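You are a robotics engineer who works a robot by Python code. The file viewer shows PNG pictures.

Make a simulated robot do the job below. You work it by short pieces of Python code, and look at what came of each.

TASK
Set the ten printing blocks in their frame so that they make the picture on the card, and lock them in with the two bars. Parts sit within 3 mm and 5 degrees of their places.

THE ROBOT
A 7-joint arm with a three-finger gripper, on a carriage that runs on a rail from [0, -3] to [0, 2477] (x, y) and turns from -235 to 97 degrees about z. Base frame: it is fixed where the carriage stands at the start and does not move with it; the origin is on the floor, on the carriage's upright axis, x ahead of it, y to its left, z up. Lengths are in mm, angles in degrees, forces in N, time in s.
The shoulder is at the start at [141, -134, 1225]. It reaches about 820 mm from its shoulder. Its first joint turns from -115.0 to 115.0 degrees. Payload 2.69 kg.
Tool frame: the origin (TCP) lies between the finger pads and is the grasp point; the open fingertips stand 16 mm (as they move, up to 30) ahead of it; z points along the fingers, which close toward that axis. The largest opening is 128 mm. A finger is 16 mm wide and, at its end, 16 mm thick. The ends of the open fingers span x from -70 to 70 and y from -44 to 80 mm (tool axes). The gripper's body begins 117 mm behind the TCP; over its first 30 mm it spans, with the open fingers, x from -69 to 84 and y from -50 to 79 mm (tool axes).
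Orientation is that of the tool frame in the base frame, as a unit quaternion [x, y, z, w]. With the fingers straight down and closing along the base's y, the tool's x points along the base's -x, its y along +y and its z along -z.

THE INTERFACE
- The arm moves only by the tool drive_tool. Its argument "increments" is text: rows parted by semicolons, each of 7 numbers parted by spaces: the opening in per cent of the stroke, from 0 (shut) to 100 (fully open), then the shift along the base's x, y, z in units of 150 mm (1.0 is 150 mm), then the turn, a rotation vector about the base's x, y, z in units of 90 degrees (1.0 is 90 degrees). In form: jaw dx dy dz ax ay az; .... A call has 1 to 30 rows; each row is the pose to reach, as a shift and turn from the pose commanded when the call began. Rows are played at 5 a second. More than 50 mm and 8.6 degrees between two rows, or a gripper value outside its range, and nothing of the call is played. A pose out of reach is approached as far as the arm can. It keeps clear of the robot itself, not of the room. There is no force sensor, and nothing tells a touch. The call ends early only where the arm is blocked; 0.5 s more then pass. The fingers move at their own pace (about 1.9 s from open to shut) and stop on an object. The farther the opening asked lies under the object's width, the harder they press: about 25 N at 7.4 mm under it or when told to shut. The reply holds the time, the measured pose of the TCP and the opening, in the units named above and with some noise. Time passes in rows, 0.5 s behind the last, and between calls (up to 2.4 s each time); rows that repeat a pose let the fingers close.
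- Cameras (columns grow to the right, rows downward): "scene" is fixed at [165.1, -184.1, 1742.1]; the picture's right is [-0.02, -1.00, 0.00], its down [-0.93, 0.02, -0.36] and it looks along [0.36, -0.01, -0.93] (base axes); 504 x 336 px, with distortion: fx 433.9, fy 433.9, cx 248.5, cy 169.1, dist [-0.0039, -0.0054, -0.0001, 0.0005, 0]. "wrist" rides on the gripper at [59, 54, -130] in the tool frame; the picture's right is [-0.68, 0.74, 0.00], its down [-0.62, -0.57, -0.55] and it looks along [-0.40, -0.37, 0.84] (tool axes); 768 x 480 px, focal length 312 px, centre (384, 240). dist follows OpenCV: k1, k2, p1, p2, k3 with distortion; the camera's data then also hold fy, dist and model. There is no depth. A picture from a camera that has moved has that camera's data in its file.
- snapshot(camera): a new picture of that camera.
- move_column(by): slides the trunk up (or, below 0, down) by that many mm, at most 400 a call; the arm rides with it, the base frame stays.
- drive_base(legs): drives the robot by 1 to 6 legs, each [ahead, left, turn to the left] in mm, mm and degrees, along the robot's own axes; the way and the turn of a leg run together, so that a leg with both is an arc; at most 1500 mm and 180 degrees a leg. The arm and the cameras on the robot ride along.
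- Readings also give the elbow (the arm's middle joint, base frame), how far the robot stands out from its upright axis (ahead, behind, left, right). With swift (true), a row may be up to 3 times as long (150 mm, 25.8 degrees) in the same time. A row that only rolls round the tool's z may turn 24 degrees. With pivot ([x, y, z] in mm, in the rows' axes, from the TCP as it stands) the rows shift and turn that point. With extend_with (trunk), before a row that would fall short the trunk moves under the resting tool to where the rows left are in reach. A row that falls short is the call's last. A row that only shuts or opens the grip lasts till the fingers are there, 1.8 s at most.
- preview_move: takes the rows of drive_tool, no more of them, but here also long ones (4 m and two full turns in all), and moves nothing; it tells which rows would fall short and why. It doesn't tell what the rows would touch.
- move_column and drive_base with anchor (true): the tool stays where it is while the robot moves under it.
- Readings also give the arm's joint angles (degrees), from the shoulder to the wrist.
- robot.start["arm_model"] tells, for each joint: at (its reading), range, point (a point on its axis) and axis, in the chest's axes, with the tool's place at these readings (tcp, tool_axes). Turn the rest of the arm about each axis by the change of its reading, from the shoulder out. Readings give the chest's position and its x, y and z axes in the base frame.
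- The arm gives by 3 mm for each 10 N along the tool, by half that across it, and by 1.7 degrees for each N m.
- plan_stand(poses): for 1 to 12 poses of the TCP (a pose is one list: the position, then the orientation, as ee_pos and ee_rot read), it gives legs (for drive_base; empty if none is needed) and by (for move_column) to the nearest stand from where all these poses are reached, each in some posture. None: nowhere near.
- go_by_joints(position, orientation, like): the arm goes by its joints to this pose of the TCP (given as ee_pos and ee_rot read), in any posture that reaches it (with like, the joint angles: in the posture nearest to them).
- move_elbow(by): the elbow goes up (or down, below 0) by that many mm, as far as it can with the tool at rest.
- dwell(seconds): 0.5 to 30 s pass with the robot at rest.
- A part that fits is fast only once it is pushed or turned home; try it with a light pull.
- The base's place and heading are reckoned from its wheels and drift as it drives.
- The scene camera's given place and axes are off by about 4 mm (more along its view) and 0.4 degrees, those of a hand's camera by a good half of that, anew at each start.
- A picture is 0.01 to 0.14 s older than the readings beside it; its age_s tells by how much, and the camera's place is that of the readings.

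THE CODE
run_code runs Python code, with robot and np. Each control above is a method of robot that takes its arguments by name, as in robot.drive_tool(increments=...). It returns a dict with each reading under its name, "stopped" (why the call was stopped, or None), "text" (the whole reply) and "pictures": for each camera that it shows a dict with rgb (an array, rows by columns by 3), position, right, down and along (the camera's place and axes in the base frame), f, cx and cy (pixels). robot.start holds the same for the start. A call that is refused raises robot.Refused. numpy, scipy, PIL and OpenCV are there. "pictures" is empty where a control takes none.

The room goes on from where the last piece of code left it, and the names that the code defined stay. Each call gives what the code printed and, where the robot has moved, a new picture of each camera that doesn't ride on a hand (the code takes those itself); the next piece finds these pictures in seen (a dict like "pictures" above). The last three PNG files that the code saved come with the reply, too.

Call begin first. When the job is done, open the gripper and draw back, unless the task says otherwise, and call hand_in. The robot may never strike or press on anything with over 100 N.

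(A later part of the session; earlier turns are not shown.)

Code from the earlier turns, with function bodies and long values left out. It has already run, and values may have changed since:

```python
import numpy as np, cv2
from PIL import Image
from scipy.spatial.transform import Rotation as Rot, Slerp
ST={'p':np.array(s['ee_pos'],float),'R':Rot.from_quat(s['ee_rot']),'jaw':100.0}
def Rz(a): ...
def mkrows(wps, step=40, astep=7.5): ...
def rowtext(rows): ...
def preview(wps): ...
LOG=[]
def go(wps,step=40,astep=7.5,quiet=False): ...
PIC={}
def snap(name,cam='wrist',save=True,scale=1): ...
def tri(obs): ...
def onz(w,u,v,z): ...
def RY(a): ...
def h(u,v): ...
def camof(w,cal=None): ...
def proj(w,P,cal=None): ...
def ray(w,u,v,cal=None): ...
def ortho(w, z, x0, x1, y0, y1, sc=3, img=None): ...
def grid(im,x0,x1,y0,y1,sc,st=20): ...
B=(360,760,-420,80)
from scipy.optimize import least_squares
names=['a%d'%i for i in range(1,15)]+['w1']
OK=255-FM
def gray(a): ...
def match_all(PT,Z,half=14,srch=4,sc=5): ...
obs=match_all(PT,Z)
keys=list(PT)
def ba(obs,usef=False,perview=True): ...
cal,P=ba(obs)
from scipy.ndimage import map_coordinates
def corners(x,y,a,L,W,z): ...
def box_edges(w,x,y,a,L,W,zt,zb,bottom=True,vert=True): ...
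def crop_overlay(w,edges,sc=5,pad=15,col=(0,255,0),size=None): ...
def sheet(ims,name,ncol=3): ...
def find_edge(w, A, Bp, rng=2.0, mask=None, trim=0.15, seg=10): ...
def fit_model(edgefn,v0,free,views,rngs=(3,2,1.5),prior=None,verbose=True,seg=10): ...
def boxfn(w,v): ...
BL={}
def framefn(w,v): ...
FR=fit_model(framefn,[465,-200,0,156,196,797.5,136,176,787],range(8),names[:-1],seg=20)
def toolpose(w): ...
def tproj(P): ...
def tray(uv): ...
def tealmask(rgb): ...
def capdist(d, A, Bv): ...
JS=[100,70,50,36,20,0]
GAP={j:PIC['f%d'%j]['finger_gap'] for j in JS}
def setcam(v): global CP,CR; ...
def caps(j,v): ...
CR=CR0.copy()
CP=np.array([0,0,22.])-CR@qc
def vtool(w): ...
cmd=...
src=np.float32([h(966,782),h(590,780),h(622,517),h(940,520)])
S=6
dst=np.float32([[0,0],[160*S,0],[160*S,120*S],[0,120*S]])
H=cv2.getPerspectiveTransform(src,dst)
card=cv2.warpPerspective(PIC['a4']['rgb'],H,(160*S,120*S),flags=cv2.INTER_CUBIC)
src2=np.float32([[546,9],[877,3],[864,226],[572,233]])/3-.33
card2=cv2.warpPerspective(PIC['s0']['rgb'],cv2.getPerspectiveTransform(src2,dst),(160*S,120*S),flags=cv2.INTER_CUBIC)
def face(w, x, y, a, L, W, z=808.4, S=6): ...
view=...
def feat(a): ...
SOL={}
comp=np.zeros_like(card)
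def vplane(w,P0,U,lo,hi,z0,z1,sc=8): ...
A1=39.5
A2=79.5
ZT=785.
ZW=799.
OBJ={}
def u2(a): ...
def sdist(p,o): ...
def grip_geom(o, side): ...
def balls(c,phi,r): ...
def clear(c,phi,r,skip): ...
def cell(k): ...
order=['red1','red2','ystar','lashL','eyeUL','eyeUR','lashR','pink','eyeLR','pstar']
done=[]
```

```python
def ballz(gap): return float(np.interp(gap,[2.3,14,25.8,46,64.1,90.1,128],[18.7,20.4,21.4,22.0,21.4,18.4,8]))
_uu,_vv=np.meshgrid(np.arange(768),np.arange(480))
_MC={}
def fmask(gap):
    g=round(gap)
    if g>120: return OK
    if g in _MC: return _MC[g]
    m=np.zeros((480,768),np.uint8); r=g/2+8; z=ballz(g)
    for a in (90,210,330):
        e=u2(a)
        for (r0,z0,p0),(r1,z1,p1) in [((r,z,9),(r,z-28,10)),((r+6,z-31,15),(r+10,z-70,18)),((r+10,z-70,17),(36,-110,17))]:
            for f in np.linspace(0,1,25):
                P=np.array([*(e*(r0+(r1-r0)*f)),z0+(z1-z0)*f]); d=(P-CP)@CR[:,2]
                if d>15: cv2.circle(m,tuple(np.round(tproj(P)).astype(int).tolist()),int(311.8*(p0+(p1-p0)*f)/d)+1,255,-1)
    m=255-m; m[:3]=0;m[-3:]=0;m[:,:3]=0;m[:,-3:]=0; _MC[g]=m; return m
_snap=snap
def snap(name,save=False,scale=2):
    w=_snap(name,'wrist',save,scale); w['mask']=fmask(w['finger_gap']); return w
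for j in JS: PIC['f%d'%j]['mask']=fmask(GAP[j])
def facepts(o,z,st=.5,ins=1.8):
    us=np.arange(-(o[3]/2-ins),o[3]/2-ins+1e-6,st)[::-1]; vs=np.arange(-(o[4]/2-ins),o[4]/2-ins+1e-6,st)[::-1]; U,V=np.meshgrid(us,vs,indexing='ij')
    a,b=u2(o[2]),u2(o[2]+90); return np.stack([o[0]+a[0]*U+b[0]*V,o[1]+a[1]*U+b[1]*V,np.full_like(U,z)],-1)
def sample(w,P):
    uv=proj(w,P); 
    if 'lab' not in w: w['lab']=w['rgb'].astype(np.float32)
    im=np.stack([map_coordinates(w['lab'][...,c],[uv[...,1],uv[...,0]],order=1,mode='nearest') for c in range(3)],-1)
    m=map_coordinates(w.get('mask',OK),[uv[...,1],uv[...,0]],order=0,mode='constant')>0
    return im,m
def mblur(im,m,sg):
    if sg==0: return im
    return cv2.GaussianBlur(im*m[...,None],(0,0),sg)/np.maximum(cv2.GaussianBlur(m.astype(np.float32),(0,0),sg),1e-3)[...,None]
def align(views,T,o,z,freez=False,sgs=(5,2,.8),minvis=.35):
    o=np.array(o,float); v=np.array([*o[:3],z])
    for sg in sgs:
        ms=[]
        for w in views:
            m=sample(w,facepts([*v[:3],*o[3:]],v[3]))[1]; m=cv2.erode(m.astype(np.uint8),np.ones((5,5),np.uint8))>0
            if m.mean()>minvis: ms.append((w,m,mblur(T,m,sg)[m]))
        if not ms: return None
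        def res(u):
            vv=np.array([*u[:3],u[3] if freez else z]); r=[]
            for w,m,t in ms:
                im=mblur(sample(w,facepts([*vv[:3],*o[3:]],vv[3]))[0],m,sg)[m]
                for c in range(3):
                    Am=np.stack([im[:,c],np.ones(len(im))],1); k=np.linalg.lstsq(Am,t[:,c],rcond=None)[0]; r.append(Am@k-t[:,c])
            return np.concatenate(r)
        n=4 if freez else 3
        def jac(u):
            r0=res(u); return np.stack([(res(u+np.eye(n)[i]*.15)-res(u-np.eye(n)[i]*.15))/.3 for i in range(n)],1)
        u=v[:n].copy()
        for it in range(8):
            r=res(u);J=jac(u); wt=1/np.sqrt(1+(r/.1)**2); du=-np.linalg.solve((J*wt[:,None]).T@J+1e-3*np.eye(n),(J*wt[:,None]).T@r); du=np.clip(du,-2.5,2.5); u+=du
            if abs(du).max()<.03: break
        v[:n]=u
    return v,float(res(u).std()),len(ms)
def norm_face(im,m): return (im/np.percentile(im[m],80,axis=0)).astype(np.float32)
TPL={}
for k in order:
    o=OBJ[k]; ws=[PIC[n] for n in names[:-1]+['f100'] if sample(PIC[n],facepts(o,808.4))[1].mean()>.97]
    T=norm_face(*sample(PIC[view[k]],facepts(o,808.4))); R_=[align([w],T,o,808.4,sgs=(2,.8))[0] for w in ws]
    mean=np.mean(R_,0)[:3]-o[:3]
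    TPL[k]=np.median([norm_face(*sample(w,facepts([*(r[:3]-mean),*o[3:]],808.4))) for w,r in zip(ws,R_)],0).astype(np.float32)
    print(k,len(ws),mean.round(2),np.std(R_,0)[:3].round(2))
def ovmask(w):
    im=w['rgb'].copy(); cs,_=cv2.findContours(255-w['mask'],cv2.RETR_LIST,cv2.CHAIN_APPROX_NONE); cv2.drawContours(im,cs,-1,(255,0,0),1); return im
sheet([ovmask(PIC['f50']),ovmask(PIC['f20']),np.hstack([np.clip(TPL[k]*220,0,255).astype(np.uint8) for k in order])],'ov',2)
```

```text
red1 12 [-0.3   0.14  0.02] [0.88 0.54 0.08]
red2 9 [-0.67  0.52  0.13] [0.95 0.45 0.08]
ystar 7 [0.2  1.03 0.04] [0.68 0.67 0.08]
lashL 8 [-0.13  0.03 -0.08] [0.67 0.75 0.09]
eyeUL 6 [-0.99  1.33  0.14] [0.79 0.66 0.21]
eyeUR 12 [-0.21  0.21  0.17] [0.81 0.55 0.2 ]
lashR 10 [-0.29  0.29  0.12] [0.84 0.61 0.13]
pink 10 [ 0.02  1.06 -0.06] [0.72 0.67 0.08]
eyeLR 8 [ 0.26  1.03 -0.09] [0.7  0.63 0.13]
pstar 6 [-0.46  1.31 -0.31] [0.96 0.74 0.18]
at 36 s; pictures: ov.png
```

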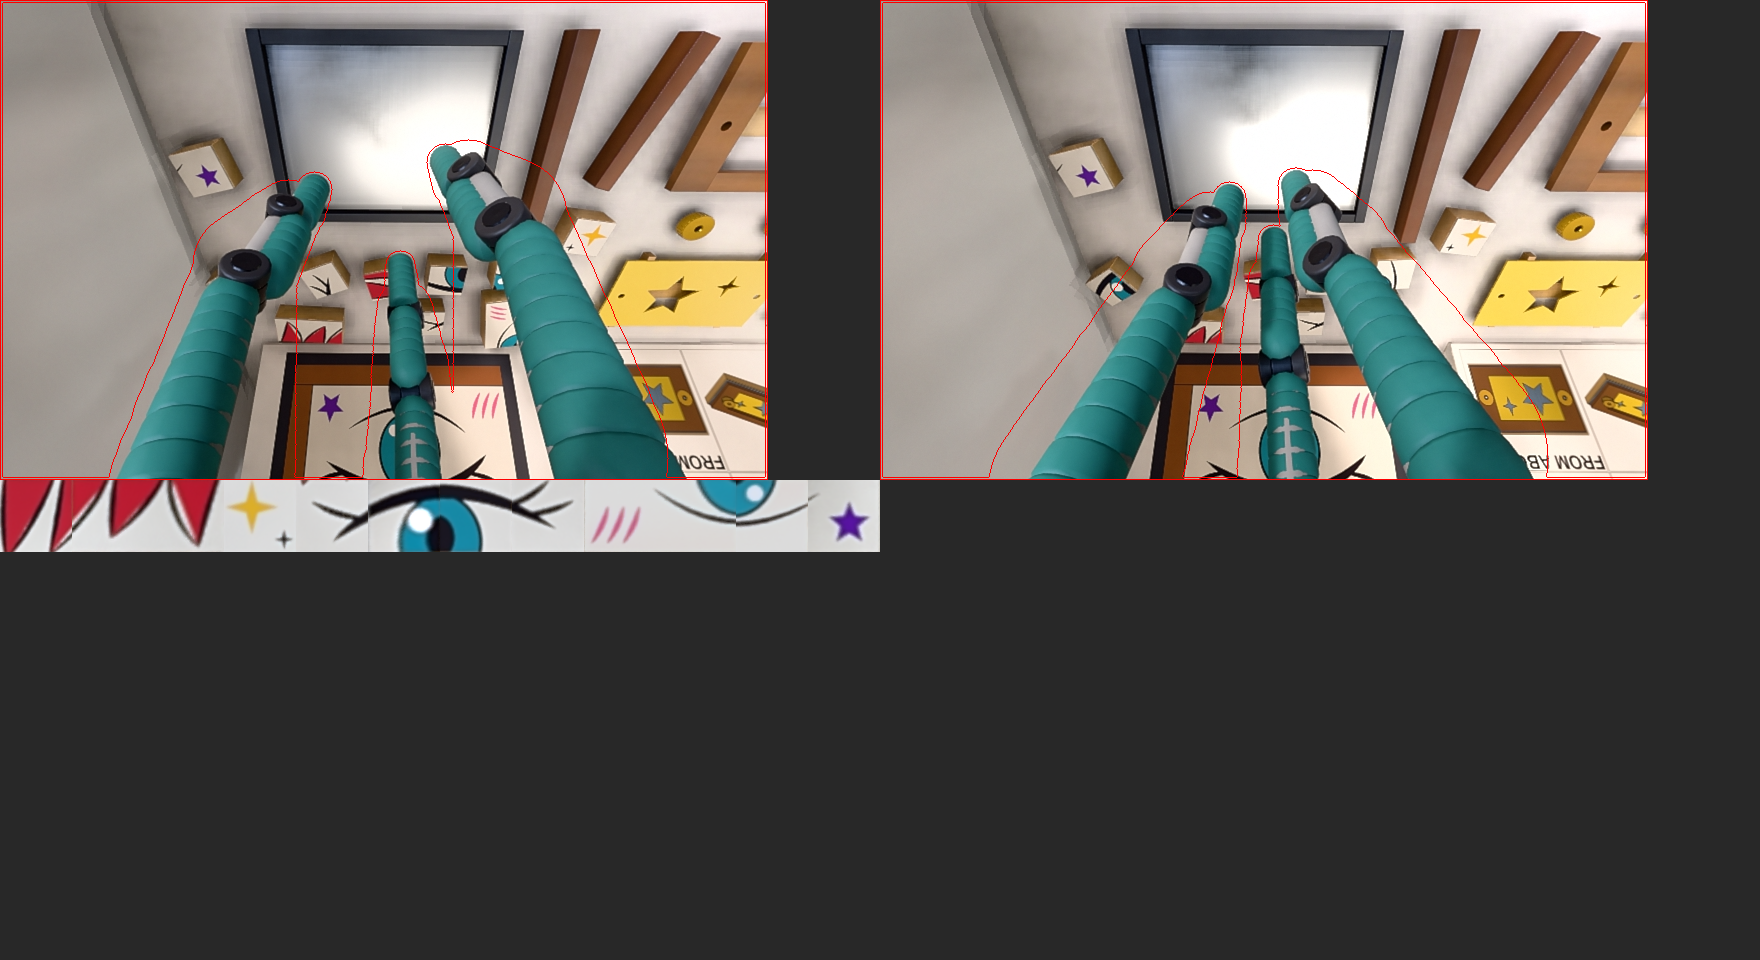

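```python
def with_cam(w,c,Rc):
    w2=dict(w); w2['fixed']=(np.array(c),np.array(Rc)); return w2
_camof=camof
def camof(w,cal=None):
    if 'fixed' in w: return w['fixed'][0],w['fixed'][1],w['f']
    return _camof(w,cal)
def with_tool(w,p,R): return with_cam(w,np.array(p)+R.apply(CP),R.as_matrix()@CR)
rows=[]
for n,(p,a) in cmd.items():
    if n=='f36': continue
    w=PIC[n]; ob=[(P[keys.index(k)],uv) for k,m,uv in obs if m==n]
    if len(ob)<5: continue
    p0,R0_=vtool(w)
    def res(v): 
        w2=with_tool(w,p0+v[:3],Rot.from_rotvec(v[3:]/1000)*R0_); return np.concatenate([(proj(w2,X)-uv)/.15 for X,uv in ob]+[v[:3]/3,v[3:]/3])
    v=least_squares(res,np.zeros(6),loss='soft_l1').x; pt=p0+v[:3]
    rows.append(np.concatenate([pt-p,pt-p0,pt-w['ee_pos'],v[3:]])); print(n,len(ob),rows[-1].round(1))
rows=np.array(rows); print('mean',rows.mean(0).round(2)); print('sd',rows.std(0).round(2))
```

```text
a1 10 [ 0.3  1.9 -0.6 -0.5  0.1 -0.3  0.6  2.1  0.4 -0.3 -1.1 -0.2]
a2 8 [ 0.2  1.5 -0.8  0.1  0.3 -0.5 -1.2  1.3 -0.6  0.1  0.6  0.1]
a3 7 [-0.4  1.5 -0.1  0.   1.1  0.5 -0.5  1.4 -0.9 -0.1 -0.3 -1. ]
a4 9 [-0.4  1.9 -0.4  0.8 -0.5 -0.8 -0.1  2.6 -1.5 -0.6  0.9  0.4]
a5 7 [-0.5  0.1 -0.6  0.7 -0.1  0.5 -0.1  1.3 -0.3  1.  -1.8  0.7]
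a6 5 [-0.5  1.  -0.6 -0.9  1.1 -0.1 -1.1  0.4  0.3  1.1 -1.3  0.7]
a9 8 [ 0.   1.5 -1.3  0.9 -0.1 -0.5 -1.3  0.3 -0.6 -0.4  0.3  0.4]
a11 5 [-0.6  1.6 -1.4 -0.2 -0.9 -0.2 -0.6  1.4 -0.1  0.7 -0.6  1.9]
a12 7 [-0.1  1.6  0.2  0.2 -0.   0.3  0.1  2.  -0.6  1.7 -0.9  0.8]
a13 10 [ 0.2  1.7 -0.3  0.  -0.5 -0.  -1.2  1.2  0.2 -2.1  2.1  0.4]
a14 9 [-0.4  1.3  0.9 -0.8  1.  -0.3  0.4  1.6 -0.6 -0.9  0.7 -1.2]
mean [-0.19  1.41 -0.44  0.02  0.14 -0.13 -0.44  1.41 -0.38  0.02 -0.11  0.27]
sd [0.32 0.46 0.62 0.57 0.66 0.41 0.63 0.64 0.53 1.03 1.11 0.82]
at 36 s; pictures: none, as the robot has not moved
```

```python
ST['p']=ST['p']+np.array([-0.2,1.4,-0.45])
def snap(name,save=False,scale=2,fuse=.35):
    w=_snap(name,'wrist',save,scale); w['mask']=fmask(w['finger_gap'])
    p,R=vtool(w); w['dev']=p-ST['p']; w['raw']=(p,R); w['cmd']=(ST['p'].copy(),ST['R'])
    pf=ST['p']+fuse*(p-ST['p']); w['fixed']=(pf+R.apply(CP),R.as_matrix()@CR)
    return w
ZB={k:808.4 for k in order}
def J(gap): return float(np.clip(gap/1.28,0,100))
ST['yaw']=43.
def moveto(p,yaw=None,jaw=None,step=40,quiet=False,hold=0):
    yaw=ST['yaw'] if yaw is None else yaw; jaw=ST['jaw'] if jaw is None else jaw
    n=max(1,int(np.ceil(abs(yaw-ST['yaw'])/60))); p0=ST['p'].copy(); p=np.array(p,float)
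    wps=[(p0+(p-p0)*i/n,RY(ST['yaw']+(yaw-ST['yaw'])*i/n),jaw) for i in range(1,n+1)]
    r=go(wps+[wps[-1]]*hold,step=step,quiet=quiet); ST['yaw']=yaw; return r
def grip(gap,quiet=False): return go([(ST['p'],ST['R'],J(gap))]*3,quiet=quiet)
def meas(k,ws,z=None,freez=False,o=None,upd=True,sgs=(5,2,.8)):
    o=OBJ[k] if o is None else o; z=ZB[k] if z is None else z
    a=align(ws,TPL[k],o,z,freez,sgs=sgs)
    if a is None: print(k,'not seen'); return None
    v,e,n=a; print(k,v.round(2),'moved',(v[:3]-o[:3]).round(2),'res %.3f'%e,'views',n)
    if upd and e<.12: OBJ[k]=np.array([*v[:3],*o[3:]])
    return v
def showpic(w,name,ks=(),box=(230,90,540,330),sc=4,zs=None):
    u0,v0,u1,v1=box; im=cv2.resize(w['rgb'][v0:v1,u0:u1],None,fx=sc,fy=sc,interpolation=cv2.INTER_CUBIC)
    for k in ks:
        o=OBJ[k]; C=corners(*o,ZB[k])
        for i in range(4):
            for f in np.linspace(0,1,int(np.linalg.norm(C[i]-C[i-1])/2)): cv2.circle(im,tuple(np.round((proj(w,C[i]*f+C[i-1]*(1-f))-[u0,v0]+.5)*sc).astype(int).tolist()),1,(0,255,0),-1)
    if name: Image.fromarray(im).save(name+'.png')
    return im
G={}
def hover(k,side,yaw0,extra=5,zb=None):
    o=OBJ[k]; c,r=grip_geom(o,side); yaw=o[2]+side-90; yaw+=120*round((yaw0-yaw)/120)
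    zb=ZB[k]-5.8 if zb is None else zb
    G.update(k=k,side=side,r=r,zb=zb,extra=extra)
    if ST['p'][2]<868: moveto([*ST['p'][:2],880],quiet=True)
    moveto([*c,max(ST['p'][2],880)],yaw,J(2*(r+extra-8)),quiet=True); moveto([*c,zb+22+28],step=20,hold=1)
    w=snap('hov_'+k); meas(k,[w]); print('clear',clear(c,o[2]+side,r+extra,[k])); return w
w=hover('red1',180,-106); showpic(w,'v',['red1'])
```

```text
t 42.2 pos [615.3, -204.5, 853.4] err [-0.1 -1.8  0.8] rerr [ 0.3  -0.2   0.01] gap 57.9 J [-13.7, 44.9, 76.0, 61.8, -12.4, 49.0, 61.4]
red1 [ 625.25 -203.93  -89.29  808.4 ] moved [ 10.95  -5.39 -13.59] res 0.272 views 1
clear (5.0, 'eyeUR')
at 42 s; pictures: scene, v.png
```

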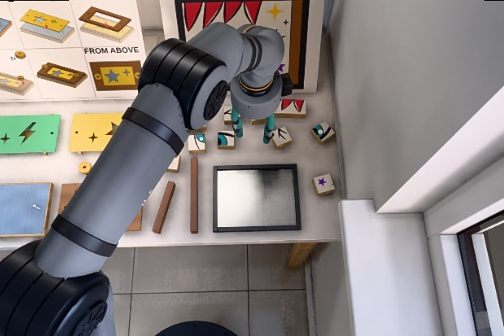

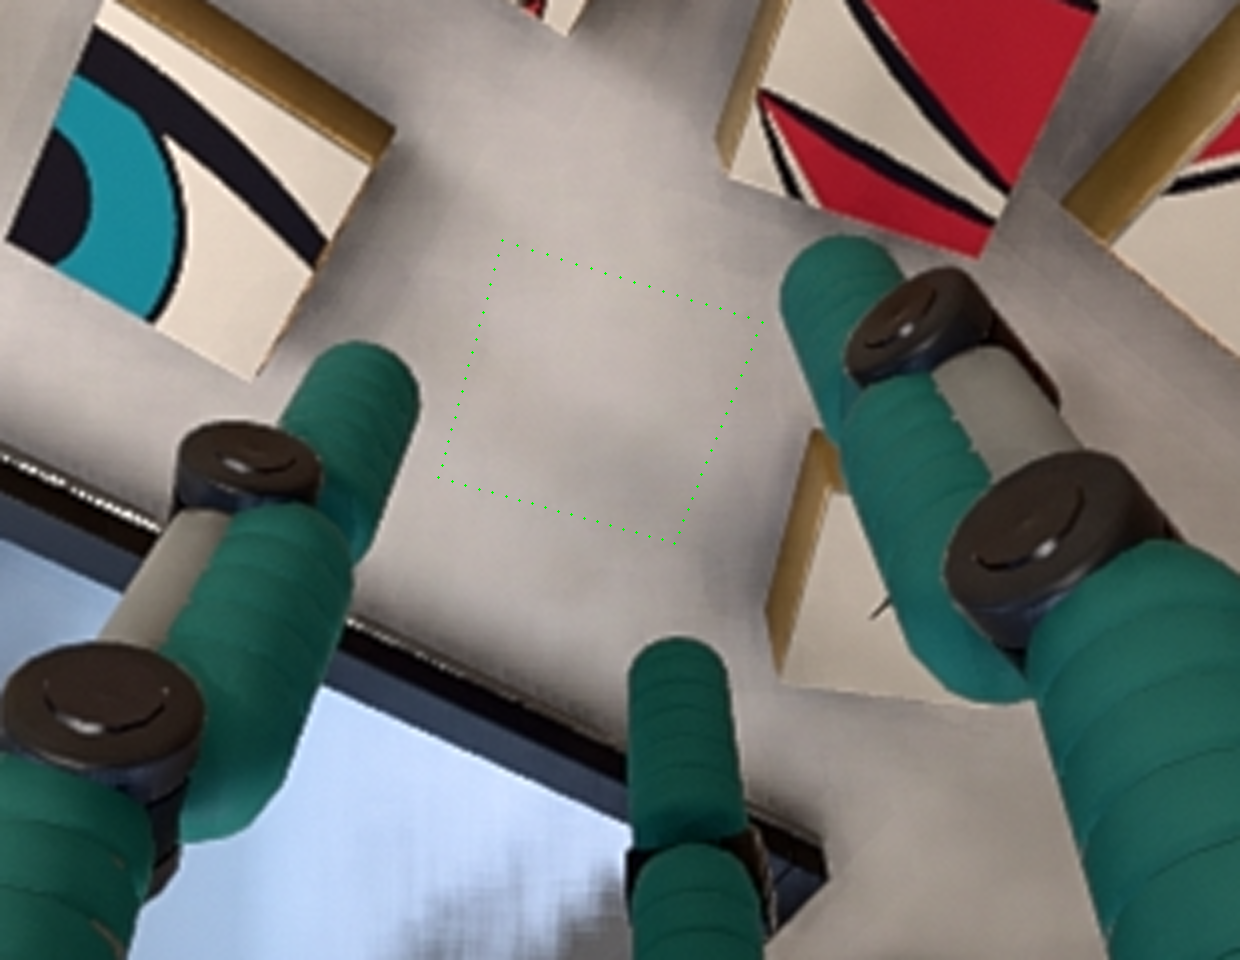

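```python
for t in LOG[-3:]: print(t);print()
print(w['dev'],ST)
Image.fromarray(w['rgb']).resize((1536,960),Image.LANCZOS).save('v.png')
Image.fromarray(grid(ortho(w,808.4,500,760,-420,-20),500,760,-420,-20,3)).save('v2.png')
Image.fromarray(seen['scene']['rgb'][60:240,140:360]).resize((1320,1080),Image.LANCZOS).save('v3.png')
```

```text
time_s: 36.1
ee_pos: [470.6, -201.5, 931.1]
ee_rot: [-0.365, 0.931, -0.002, -0.001]
finger_gap: 2.3
joint angles: [-9.2, 50.6, 45.8, 114.9, -6.0, 22.1, -89.5]
elbow: [390.1, -127.8, 1421.1]
joints allow a turn about the tool's z of: [270.0, -90.0]
trunk travel left (down, up): [-863.0, 127.0]
robot x, y, heading: [-1.0, -0.6, 0.0]
stands out: [541.0, 218.0, 2687.0, 271.0]
chest position: [1.0, -0.3, 1241.3]
chest axes: [[1.0, 0.0, 0.0], [0.0, 1.0, 0.0], [0.0, 0.0, 1.0]]

time_s: 40.8
ee_pos: [616.0, -202.8, 930.4]
ee_rot: [0.798, 0.602, 0.002, -0.001]
finger_gap: 57.9
joint angles: [-13.0, 43.7, 63.2, 69.0, -14.4, 55.7, 60.0]
elbow: [447.6, -105.0, 1339.1]
joints allow a turn about the tool's z of: [120.0, -240.0]
trunk travel left (down, up): [-863.0, 127.0]
robot x, y, heading: [-1.0, -0.6, 0.0]
stands out: [709.0, 218.0, 2687.0, 277.0]
chest position: [0.9, -0.2, 1241.3]
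chest axes: [[1.0, 0.0, 0.0001], [0.0, 1.0, -0.0001], [-0.0001, 0.0001, 1.0]]

time_s: 42.2
ee_pos: [615.3, -204.5, 853.4]
ee_rot: [0.797, 0.604, 0.003, -0.001]
finger_gap: 57.9
joint angles: [-13.7, 44.9, 76.0, 61.8, -12.4, 49.0, 61.4]
elbow: [458.2, -111.0, 1280.8]
joints allow a turn about the tool's z of: [120.0, -250.0]
trunk travel left (down, up): [-863.0, 127.0]
robot x, y, heading: [-1.0, -0.6, 0.0]
stands out: [708.0, 219.0, 2687.0, 278.0]
chest position: [-0.0, 0.5, 1247.2]
chest axes: [[1.0, 0.0, 0.0], [0.0, 1.0, 0.0], [0.0, 0.0, 1.0]]

[ 1.3369002  -1.4812539  -0.98772299] {'p': array([ 615.35634896, -202.69478871,  852.6       ]), 'R': Rotation.from_matrix(array([[ 0.27060045,  0.96269175,  0.        ],
                            [ 0.96269175, -0.27060045,  0.        ],
                            [ 0.        ,  0.        , -1.        ]])), 'jaw': 45.37959365628785, 'last': {'stopped': None, 'text': "time_s: 42.2\nee_pos: [615.3, -204.5, 853.4]\nee_rot: [0.797, 0.604, 0.003, -0.001]\nfinger_gap: 57.9\njoint angles: [-13.7, 44.9, 76.0, 61.8, -12.4, 49.0, 61.4]\nelbow: [458.2, -111.0, 1280.8]\njoints allow a turn about the tool's z of: [120.0, -250.0]\ntrunk travel left (down, up): [-863.0, 127.0]\nrobot x, y, heading: [-1.0, -0.6, 0.0]\nstands out: [708.0, 219.0, 2687.0, 278.0]\nchest position: [-0.0, 0.5, 1247.2]\nchest axes: [[1.0, 0.0, 0.0], [0.0, 1.0, 0.0], [0.0, 0.0, 1.0]]", 'time_s': 42.2, 'ee_pos': [615.3, -204.5, 853.4], 'ee_rot': [0.797, 0.604, 0.003, -0.001], 'finger_gap': 57.9, 'joint angles': [-13.7, 44.9, 76.0, 61.8, -12.4, 49.0, 61.4], 'elbow': [458.2, -111.0, 1280.8], "joints allow a turn about the tool's z of": [120.0, -250.0], 'trunk travel left (down, up)': [-863.0, 127.0], 'robot x, y, heading': [-1.0, -0.6, 0.0], 'stands out': [708.0, 219.0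, 2687.0, 278.0], 'chest position': [-0.0, 0.5, 1247.2], 'chest axes': [[1.0, 0.0, 0.0], [0.0, 1.0, 0.0], [0.0, 0.0, 1.0]], 'pictures': {}}, 'yaw': np.float64(-105.7)}
at 42 s; pictures: v.png, v2.png, v3.png
```

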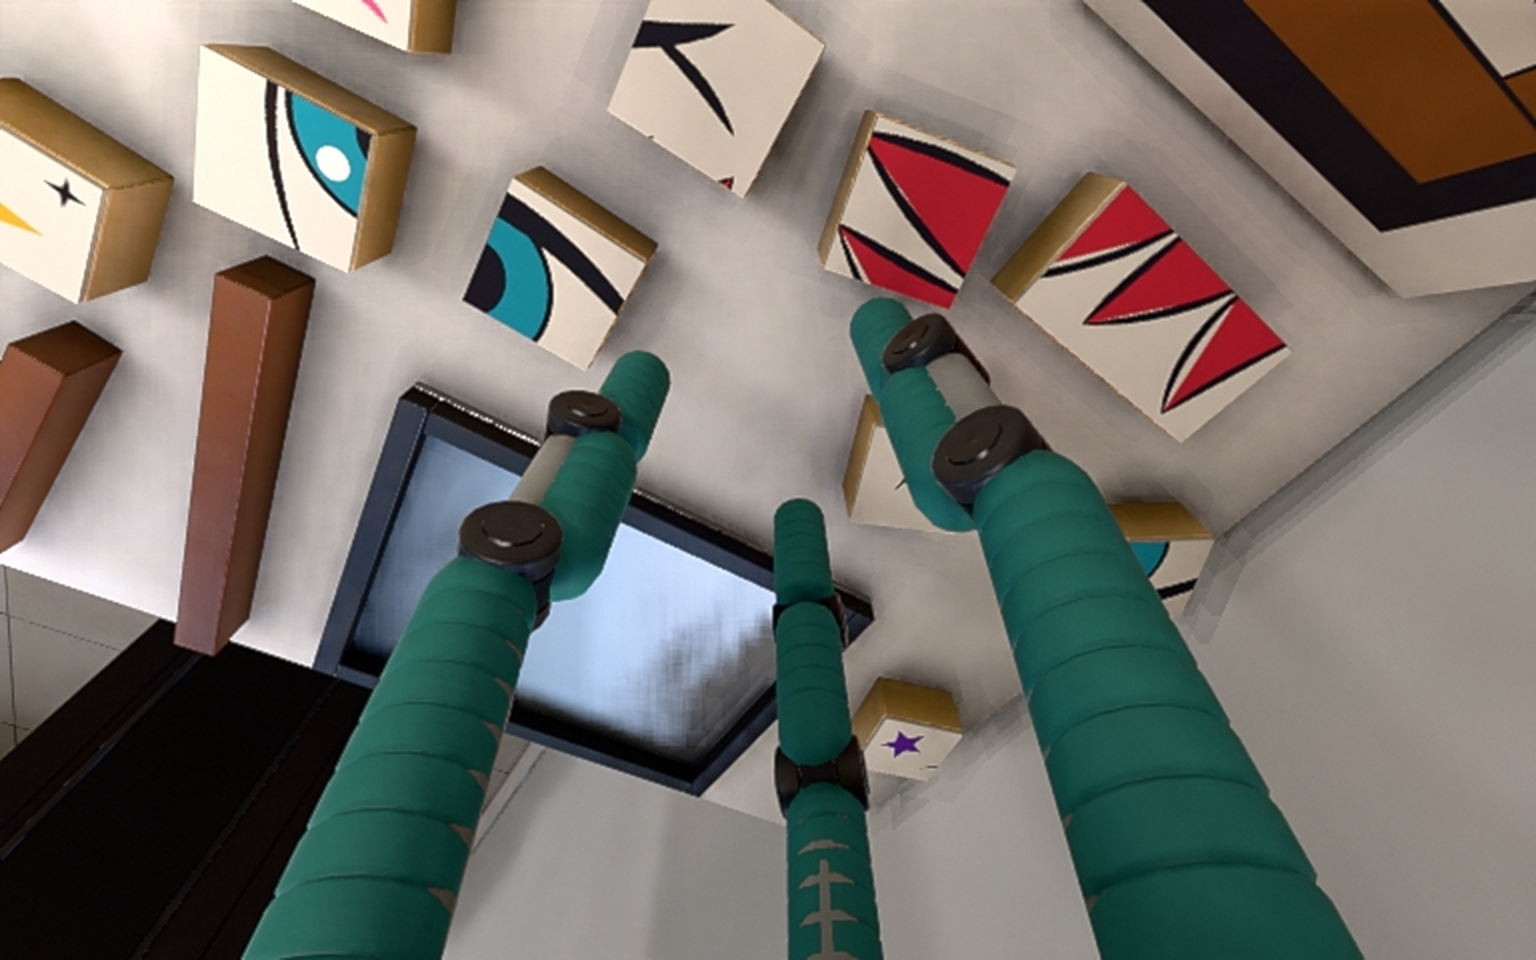

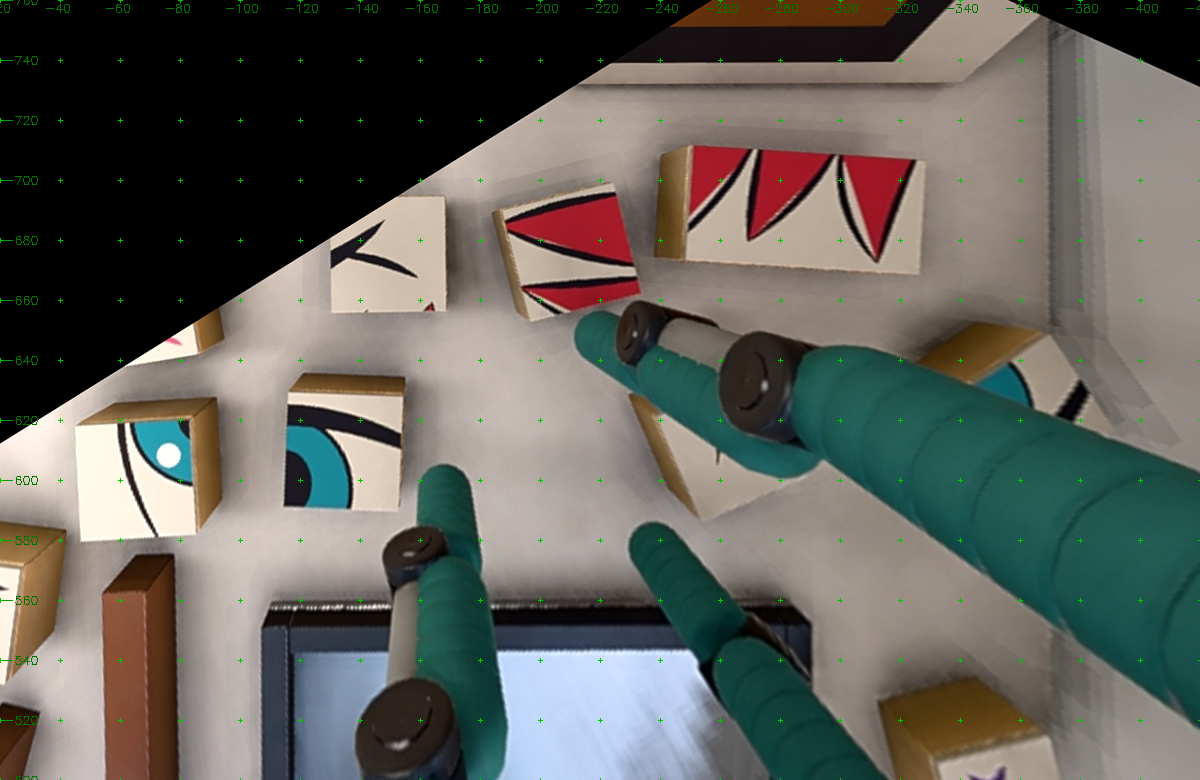

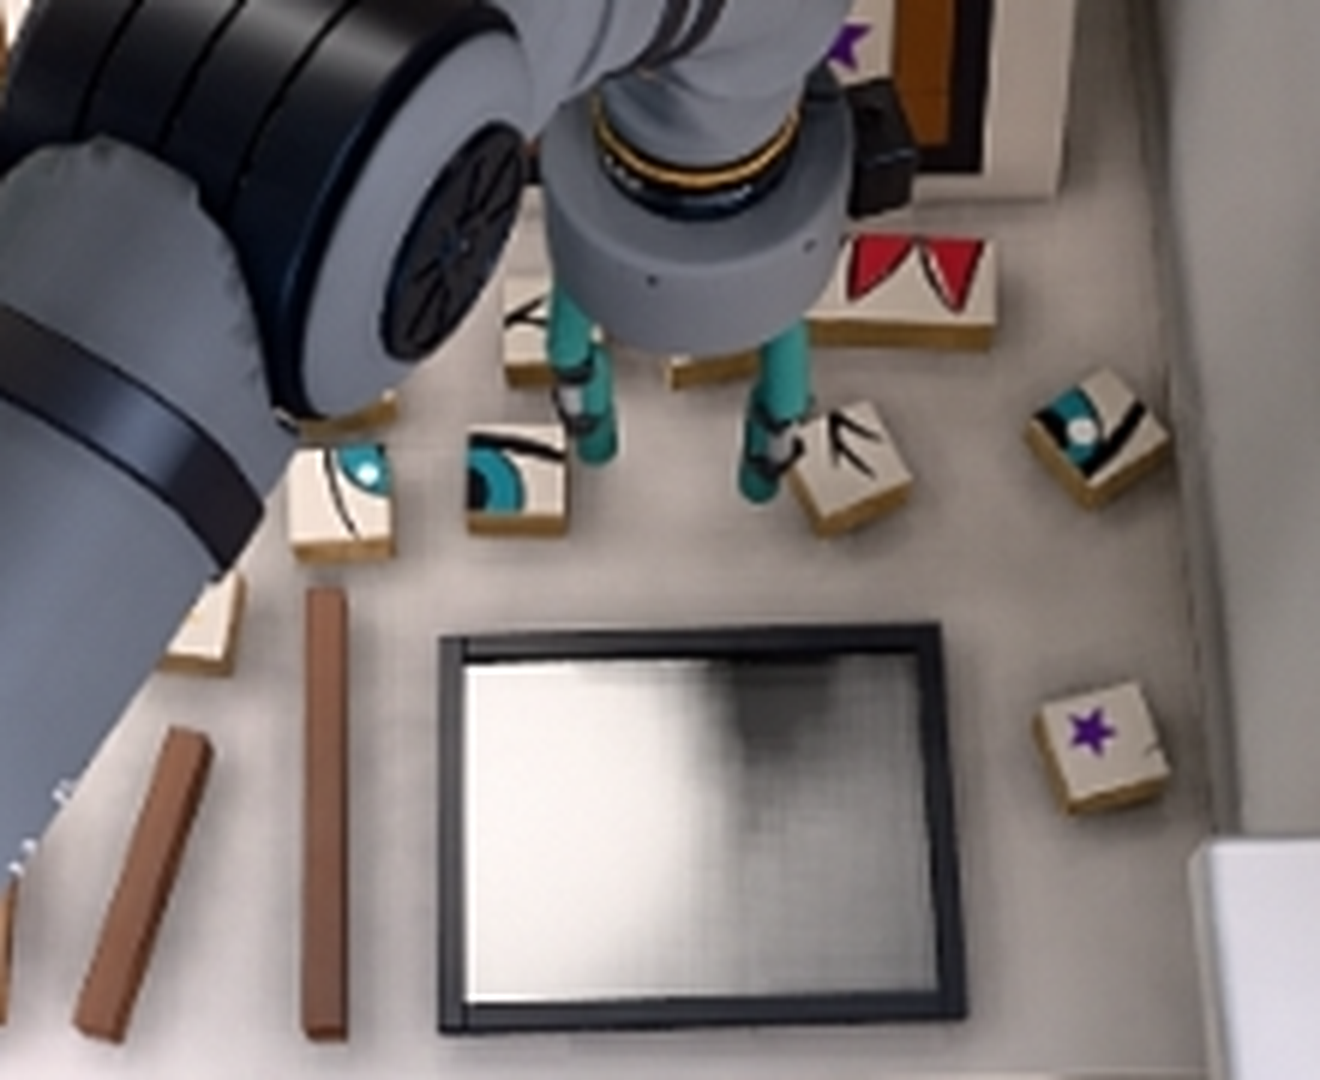

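```python
OBJ['red1'][:2]=[677,-210]
moveto([600,-190,930],-137,100); w1=snap('b1'); moveto([600,-190,930],-47); w2=snap('b2'); moveto([580,-190,930],43); w3=snap('b3')
for k in order: meas(k,[w1,w2,w3])
def options(k,skip=(),extra=5):
    o=OBJ[k]
    for side in (0,90,180,270):
        if o[4]>50 and side%180: continue
        c,r=grip_geom(o,side); phi=o[2]+side
        ys=[(round(float(p)),round(float(p-((o[2]+180)%360-180)))) for p in [(phi-90)%120+120*i for i in (-2,-1,0,1)] if -215<p<135]
        print('  ',k,'side',side,'r %.1f'%r,clear(c,phi,r+extra,[k,*skip]),ys)
options('red1'); options('red2'); options('lashL')
Image.fromarray(grid(ortho(w3,808.4,*B),*B,3)).save('v2.png')
```

```text
t 43.6 pos [600.8, -191.7, 930.7] err [ 0.8 -1.7  0.7] rerr [-0.06 -0.15 -0.18] gap 127.5 J [-22.2, 54.6, 63.3, 69.7, -14.3, 54.5, 90.2]
t 46.3 pos [600.8, -192.0, 930.4] err [ 0.8 -2.   0.4] rerr [-0.11  0.05  0.23] gap 127.5 J [-11.8, 41.8, 59.7, 78.6, -13.0, 48.6, 4.4]
t 49.1 pos [580.5, -190.7, 931.0] err [ 0.5 -0.7  1. ] rerr [-0.26  0.02  0.18] gap 127.5 J [-2.5, 31.0, 53.9, 91.7, -10.7, 39.8, -81.6]
red1 [ 686.14 -213.25  -76.15  808.4 ] moved [ 9.14 -3.25 -0.45] res 0.073 views 3
red2 [ 688.68 -288.79   -3.74  808.4 ] moved [ 0.6  -0.48  0.06] res 0.055 views 3
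ystar [553.03  -4.4   82.64 808.4 ] moved [ 0.35 -0.17  0.14] res 0.011 views 1
lashL [ 673.41 -149.57 -179.01  808.4 ] moved [ 0.12 -0.61 -0.01] res 0.047 views 3
eyeUL not seen
eyeUR [ 608.21 -134.92   -2.67  808.4 ] moved [ 0.49 -0.85 -0.27] res 0.067 views 3
lashR [ 609.74 -263.81  -66.62  808.4 ] moved [ 0.36 -0.51  0.08] res 0.058 views 3
pink [675.73 -61.54 100.01 808.4 ] moved [ 0.85 -0.87  0.31] res 0.034 views 2
eyeLR [598.67 -66.12 -85.33 808.4 ] moved [ 0.44 -1.24  1.17] res 0.085 views 2
pstar [ 490.23 -355.19 -166.06  808.4 ] moved [ 0.46 -0.26  0.24] res 0.045 views 3
   red1 side 0 r 32.0 (-3.8, 'red2') [(-166, -90), (-46, 30), (74, 150)]
   red1 side 90 r 32.0 (-8.2, 'red2') [(-196, -120), (-76, 0), (44, 120)]
   red1 side 180 r 32.0 (4.1, 'red2') [(-106, -30), (14, 90), (134, 210)]
   red1 side 270 r 32.0 (2.5, 'lashL') [(-136, -60), (-16, 60), (104, 180)]
   red2 side 0 r 37.0 (6.6, 'card') [(-214, -210), (-94, -90), (26, 30)]
   red2 side 180 r 37.0 (6.8, 'card') [(-154, -150), (-34, -30), (86, 90)]
   lashL side 0 r 32.0 (0.8, 'red1') [(-149, 30), (-29, 150), (91, 270)]
   lashL side 90 r 32.0 (4.6, 'eyeUR') [(-179, 0), (-59, 120), (61, 240)]
   lashL side 180 r 32.0 (12.1, 'red1') [(-209, -30), (-89, 90), (31, 210)]
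   lashL side 270 r 32.0 (10.3, 'red1') [(-119, 60), (1, 180), (121, 300)]
at 49 s; pictures: scene, v2.png
```

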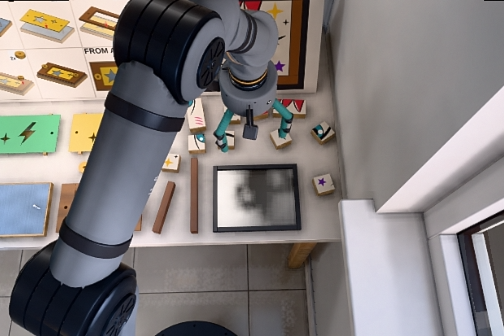

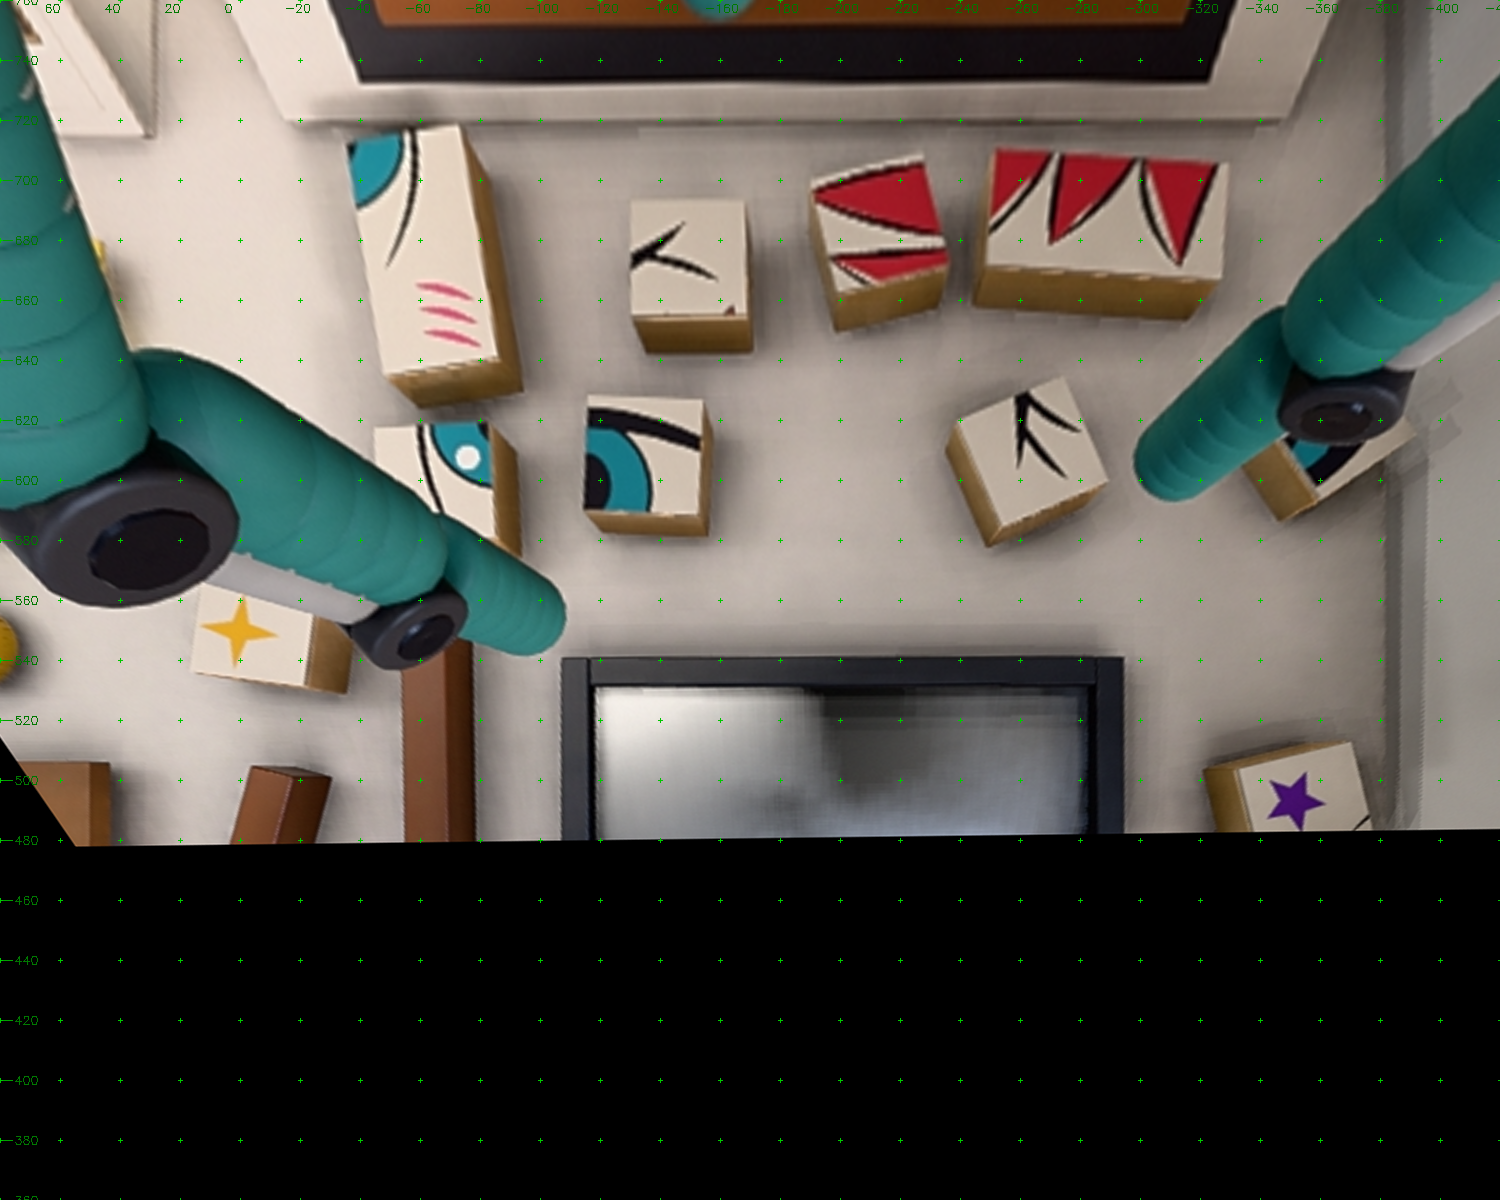

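```python
print([PIC[n]['dev'].round(1) for n in ('b1','b2','b3')])
w=hover('red1',180,14,extra=4.5); print(w['dev'].round(1))
robot.dwell(seconds=1.5); w=snap('h2'); meas('red1',[w])
showpic(w,'v',['red1','red2','lashL'])
```

```text
[array([ 0.6, -1. ,  0.2]), array([ 0.4, -1.1, -1.1]), array([0.8, 0.4, 0.4])]
t 51.9 pos [687.9, -219.7, 853.8] err [ 0.7 -2.3  1.2] rerr [0.07 0.35 0.05] gap 56.6 J [13.5, 7.4, 88.6, 30.0, -20.1, 72.5, -55.0]
red1 [ 686.04 -213.    -76.44  808.4 ] moved [-0.1   0.25 -0.29] res 0.065 views 1
clear (3.9, 'red2')
[ 0.   0.6 -0.7]
red1 [ 686.01 -212.86  -76.38  808.4 ] moved [-0.02  0.14  0.06] res 0.066 views 1
at 53 s; pictures: scene, v.png
```

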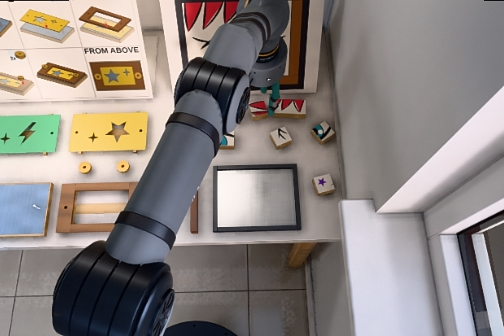

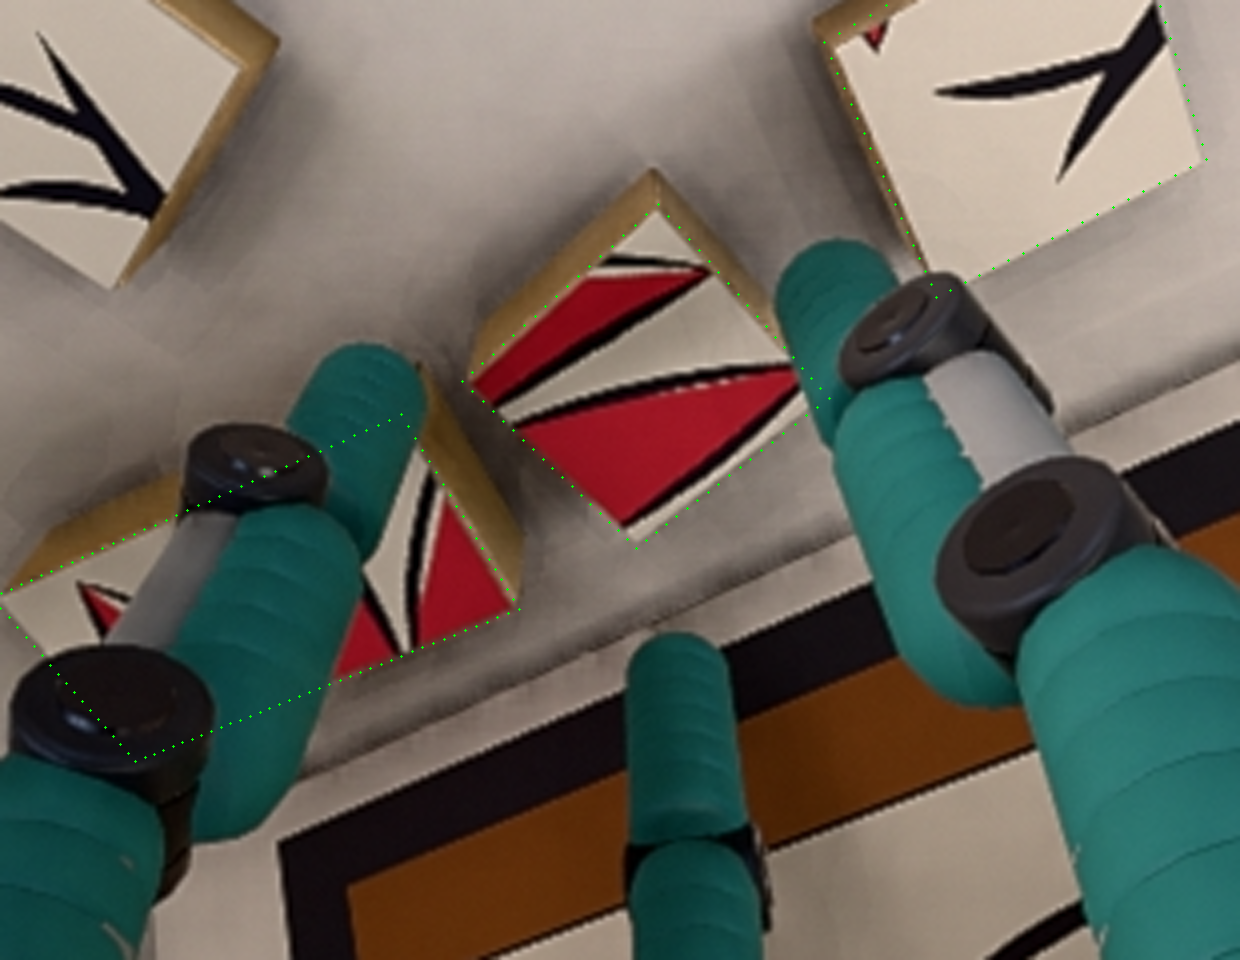

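```python
moveto([600,-200,1020],14,100)
r=robot.move_column(by=-100); print(r['text']); ST['last']=r
ST['p']=ST['p']-[0,0,100]
def bias_check(w,ks):
    d=[]
    for k in ks:
        a=align([w],TPL[k],OBJ[k],ZB[k],sgs=(3,.8),minvis=.8)
        if a is not None and a[1]<.12: d.append(a[0][:2]-OBJ[k][:2])
    return np.median(d,0).round(2),len(d)
D=[];E_=[];ws=[]
for i,(p,y) in enumerate([([600,-200,920],14),([560,-170,900],43),([600,-230,900],0),([600,-200,900],-47),([640,-200,900],-100),([630,-170,910],-137)]):
    r=moveto(p,y); w=snap('c%d'%i); ws.append(w); D.append(w['dev']); E_.append(np.array(r['ee_pos'])-p); print(w['dev'].round(1),bias_check(w,order))
print(np.mean(D,0),np.mean(E_,0))
for k in ['red1','eyeUR','lashR']: meas(k,ws,freez=True,upd=False)
```

```text
t 54.8 pos [601.5, -199.9, 1022.9] err [1.5 0.1 2.9] rerr [-0.21 -0.14 -0.11] gap 127.6 J [-5.6, 34.9, 47.3, 80.3, -16.5, 61.1, -59.6]
time_s: 56.5
ee_pos: [601.5, -202.4, 923.0]
ee_rot: [-0.121, 0.993, -0.001, -0.001]
finger_gap: 127.6
joint angles: [-6.2, 35.7, 47.7, 79.2, -16.9, 62.1, -60.0]
elbow: [419.8, -101.5, 1310.9]
trunk travel left (down, up): [-763.0, 227.0]
robot x, y, heading: [-1.0, -0.6, 0.0]
stands out: [688.0, 219.0, 2687.0, 268.0]
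chest position: [-1.1, 0.1, 1146.1]
chest axes: [[1.0, 0.0, 0.0002], [0.0, 1.0, 0.0001], [-0.0002, -0.0001, 1.0]]
t 56.8 pos [601.6, -202.3, 922.6] err [ 1.6 -2.3  2.6] rerr [-0.13  0.1  -0.11] gap 127.6 J [-6.2, 35.7, 47.8, 79.2, -16.9, 62.1, -60.0]
[ 2.3 -0.6  0.3] (array([-1.53,  0.35]), 8)
t 58.0 pos [561.7, -170.1, 901.5] err [ 1.7 -0.1  1.5] rerr [-0.36 -0.02 -0.08] gap 127.6 J [-9.5, 38.9, 42.3, 97.0, -12.7, 47.1, -84.4]
[0.4 0.7 0.4] (array([-2.38,  0.03]), 8)
t 59.7 pos [602.1, -231.3, 901.3] err [ 2.1 -1.3  1.3] rerr [ 0.23  0.23 -0.11] gap 127.6 J [-3.3, 35.3, 52.1, 75.3, -16.5, 61.8, -48.6]
[0.7 0.3 1.7] (array([-1.23,  0.32]), 6)
t 61.5 pos [601.5, -201.7, 899.9] err [ 1.5 -1.7 -0.1] rerr [ 0.35  0.22 -0.18] gap 127.6 J [-11.6, 42.7, 52.1, 75.4, -16.5, 61.9, -0.7]
[2.3 0.7 0. ] (array([-0.81,  0.62]), 5)
t 63.5 pos [640.0, -200.1, 901.7] err [ 0.  -0.1  1.7] rerr [0.25 0.06 0.02] gap 127.6 J [-11.4, 40.0, 59.4, 58.3, -20.3, 73.7, 50.8]
[ 2.  -0.4  1.6] (array([ 0.11, -0.63]), 8)
t 65.0 pos [632.0, -172.1, 911.3] err [ 2.  -2.1  1.3] rerr [ 0.17  0.19 -0.33] gap 127.6 J [-20.8, 49.0, 57.0, 61.0, -20.2, 73.2, 88.6]
[ 1.9 -1.  -0.7] (array([0.11, 0.06]), 6)
[ 1.60314239 -0.04299943  0.52876279] [ 1.48333333 -1.26666667  1.38333333]
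red1 [ 686.04 -213.37  -76.09  806.05] moved [ 0.03 -0.5   0.29] res 0.054 views 6
eyeUR [ 607.48 -134.55   -2.45  806.05] moved [-0.73  0.36  0.22] res 0.044 views 6
lashR [ 609.39 -264.49  -66.81  805.77] moved [-0.36 -0.69 -0.2 ] res 0.057 views 6
at 65 s; pictures: scene
```

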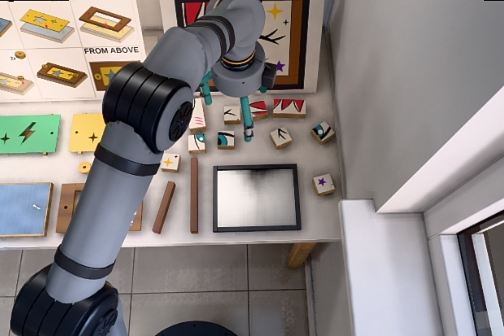

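```python
def frame_edges(w,v): return framefn(w,v)
def fit_frame_view(w,free=(0,1,5),rngs=(3,1.5),v0=None,mask=None):
    PIC['_t']=dict(w); 
    m=w['mask'].copy()
    for k,o in OBJ.items():     # hide what the parts cover
        zt=ZB.get(k,ZT+21.5); pts=np.vstack([corners(o[0],o[1],o[2],o[3]+3,o[4]+3,zt),corners(o[0],o[1],o[2],o[3]+3,o[4]+3,max(zt-24,ZW) if zt>811 else zt-24)])
        c,Rc,f=camof(w)
        if ((pts-c)@Rc[:,2]).min()<20: continue
        cv2.fillConvexPoly(m,cv2.convexHull(np.round(proj(w,pts)).astype(np.int32)),0)
    PIC['_t']['mask']=m
    return fit_model(framefn,FR if v0 is None else v0,free,['_t'],rngs=rngs,verbose=False,seg=16)
def localize(w,ks=None,verbose=True,apply=True):
    C=camof(w)[0]; A=[];b=[];used=[]
    for k in (ks if ks is not None else order):
        a=align([w],TPL[k],OBJ[k],ZB[k],sgs=(3,.8),minvis=.7)
        if a is None or a[1]>.11: continue
        X=OBJ[k][:2]; hh=C[2]-ZB[k]; e=a[0][:2]-X; q=(X-C[:2])/hh; wt=1/(.25*(1+q@q)**.75)
        A+=[wt*np.array([-1,0,-q[0]]),wt*np.array([0,-1,-q[1]])]; b+=list(wt*e); used.append(k)
    A=np.array(A+list(np.eye(3)/1.2));b=np.array(b+[0,0,0])
    d=least_squares(lambda d:A@d-b,np.zeros(3),loss='soft_l1').x; rr=(A@d-b)[:-3]
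    if apply: w['fixed']=(C+d,w['fixed'][1])
    err=vtool(w)[0]-w['cmd'][0]+(0 if apply else d); w['err']=err
    if verbose: print('hand-cmd',err.round(2),'used',len(used),'worst',(used[int(abs(rr).argmax()//2)],round(float(abs(rr).max()),1)) if used else None)
    return err
for w in ws: localize(w); print('   frame',(fit_frame_view(w,free=(0,1))-FR)[[0,1]].round(2))
```

```text
hand-cmd [ 2.17 -0.48  0.32] used 8 worst ('eyeUL', 2.0)
   frame [ 0.87 -0.37]
hand-cmd [1.88 0.13 1.01] used 8 worst ('red1', 2.1)
   frame [ 0.44 -0.32]
hand-cmd [ 1.43 -0.23  0.61] used 7 worst ('eyeUL', 1.4)
   frame [ 0.16 -0.24]
hand-cmd [ 1.5  -0.06  0.33] used 6 worst ('red1', 0.6)
   frame [0.56 0.14]
hand-cmd [0.61 0.52 0.64] used 8 worst ('ystar', 2.0)
   frame [ 1.19 -0.02]
hand-cmd [ 0.84 -0.42  0.59] used 7 worst ('lashR', 0.8)
   frame [ 1.26 -0.46]
at 65 s; pictures: none, as the robot has not moved
```

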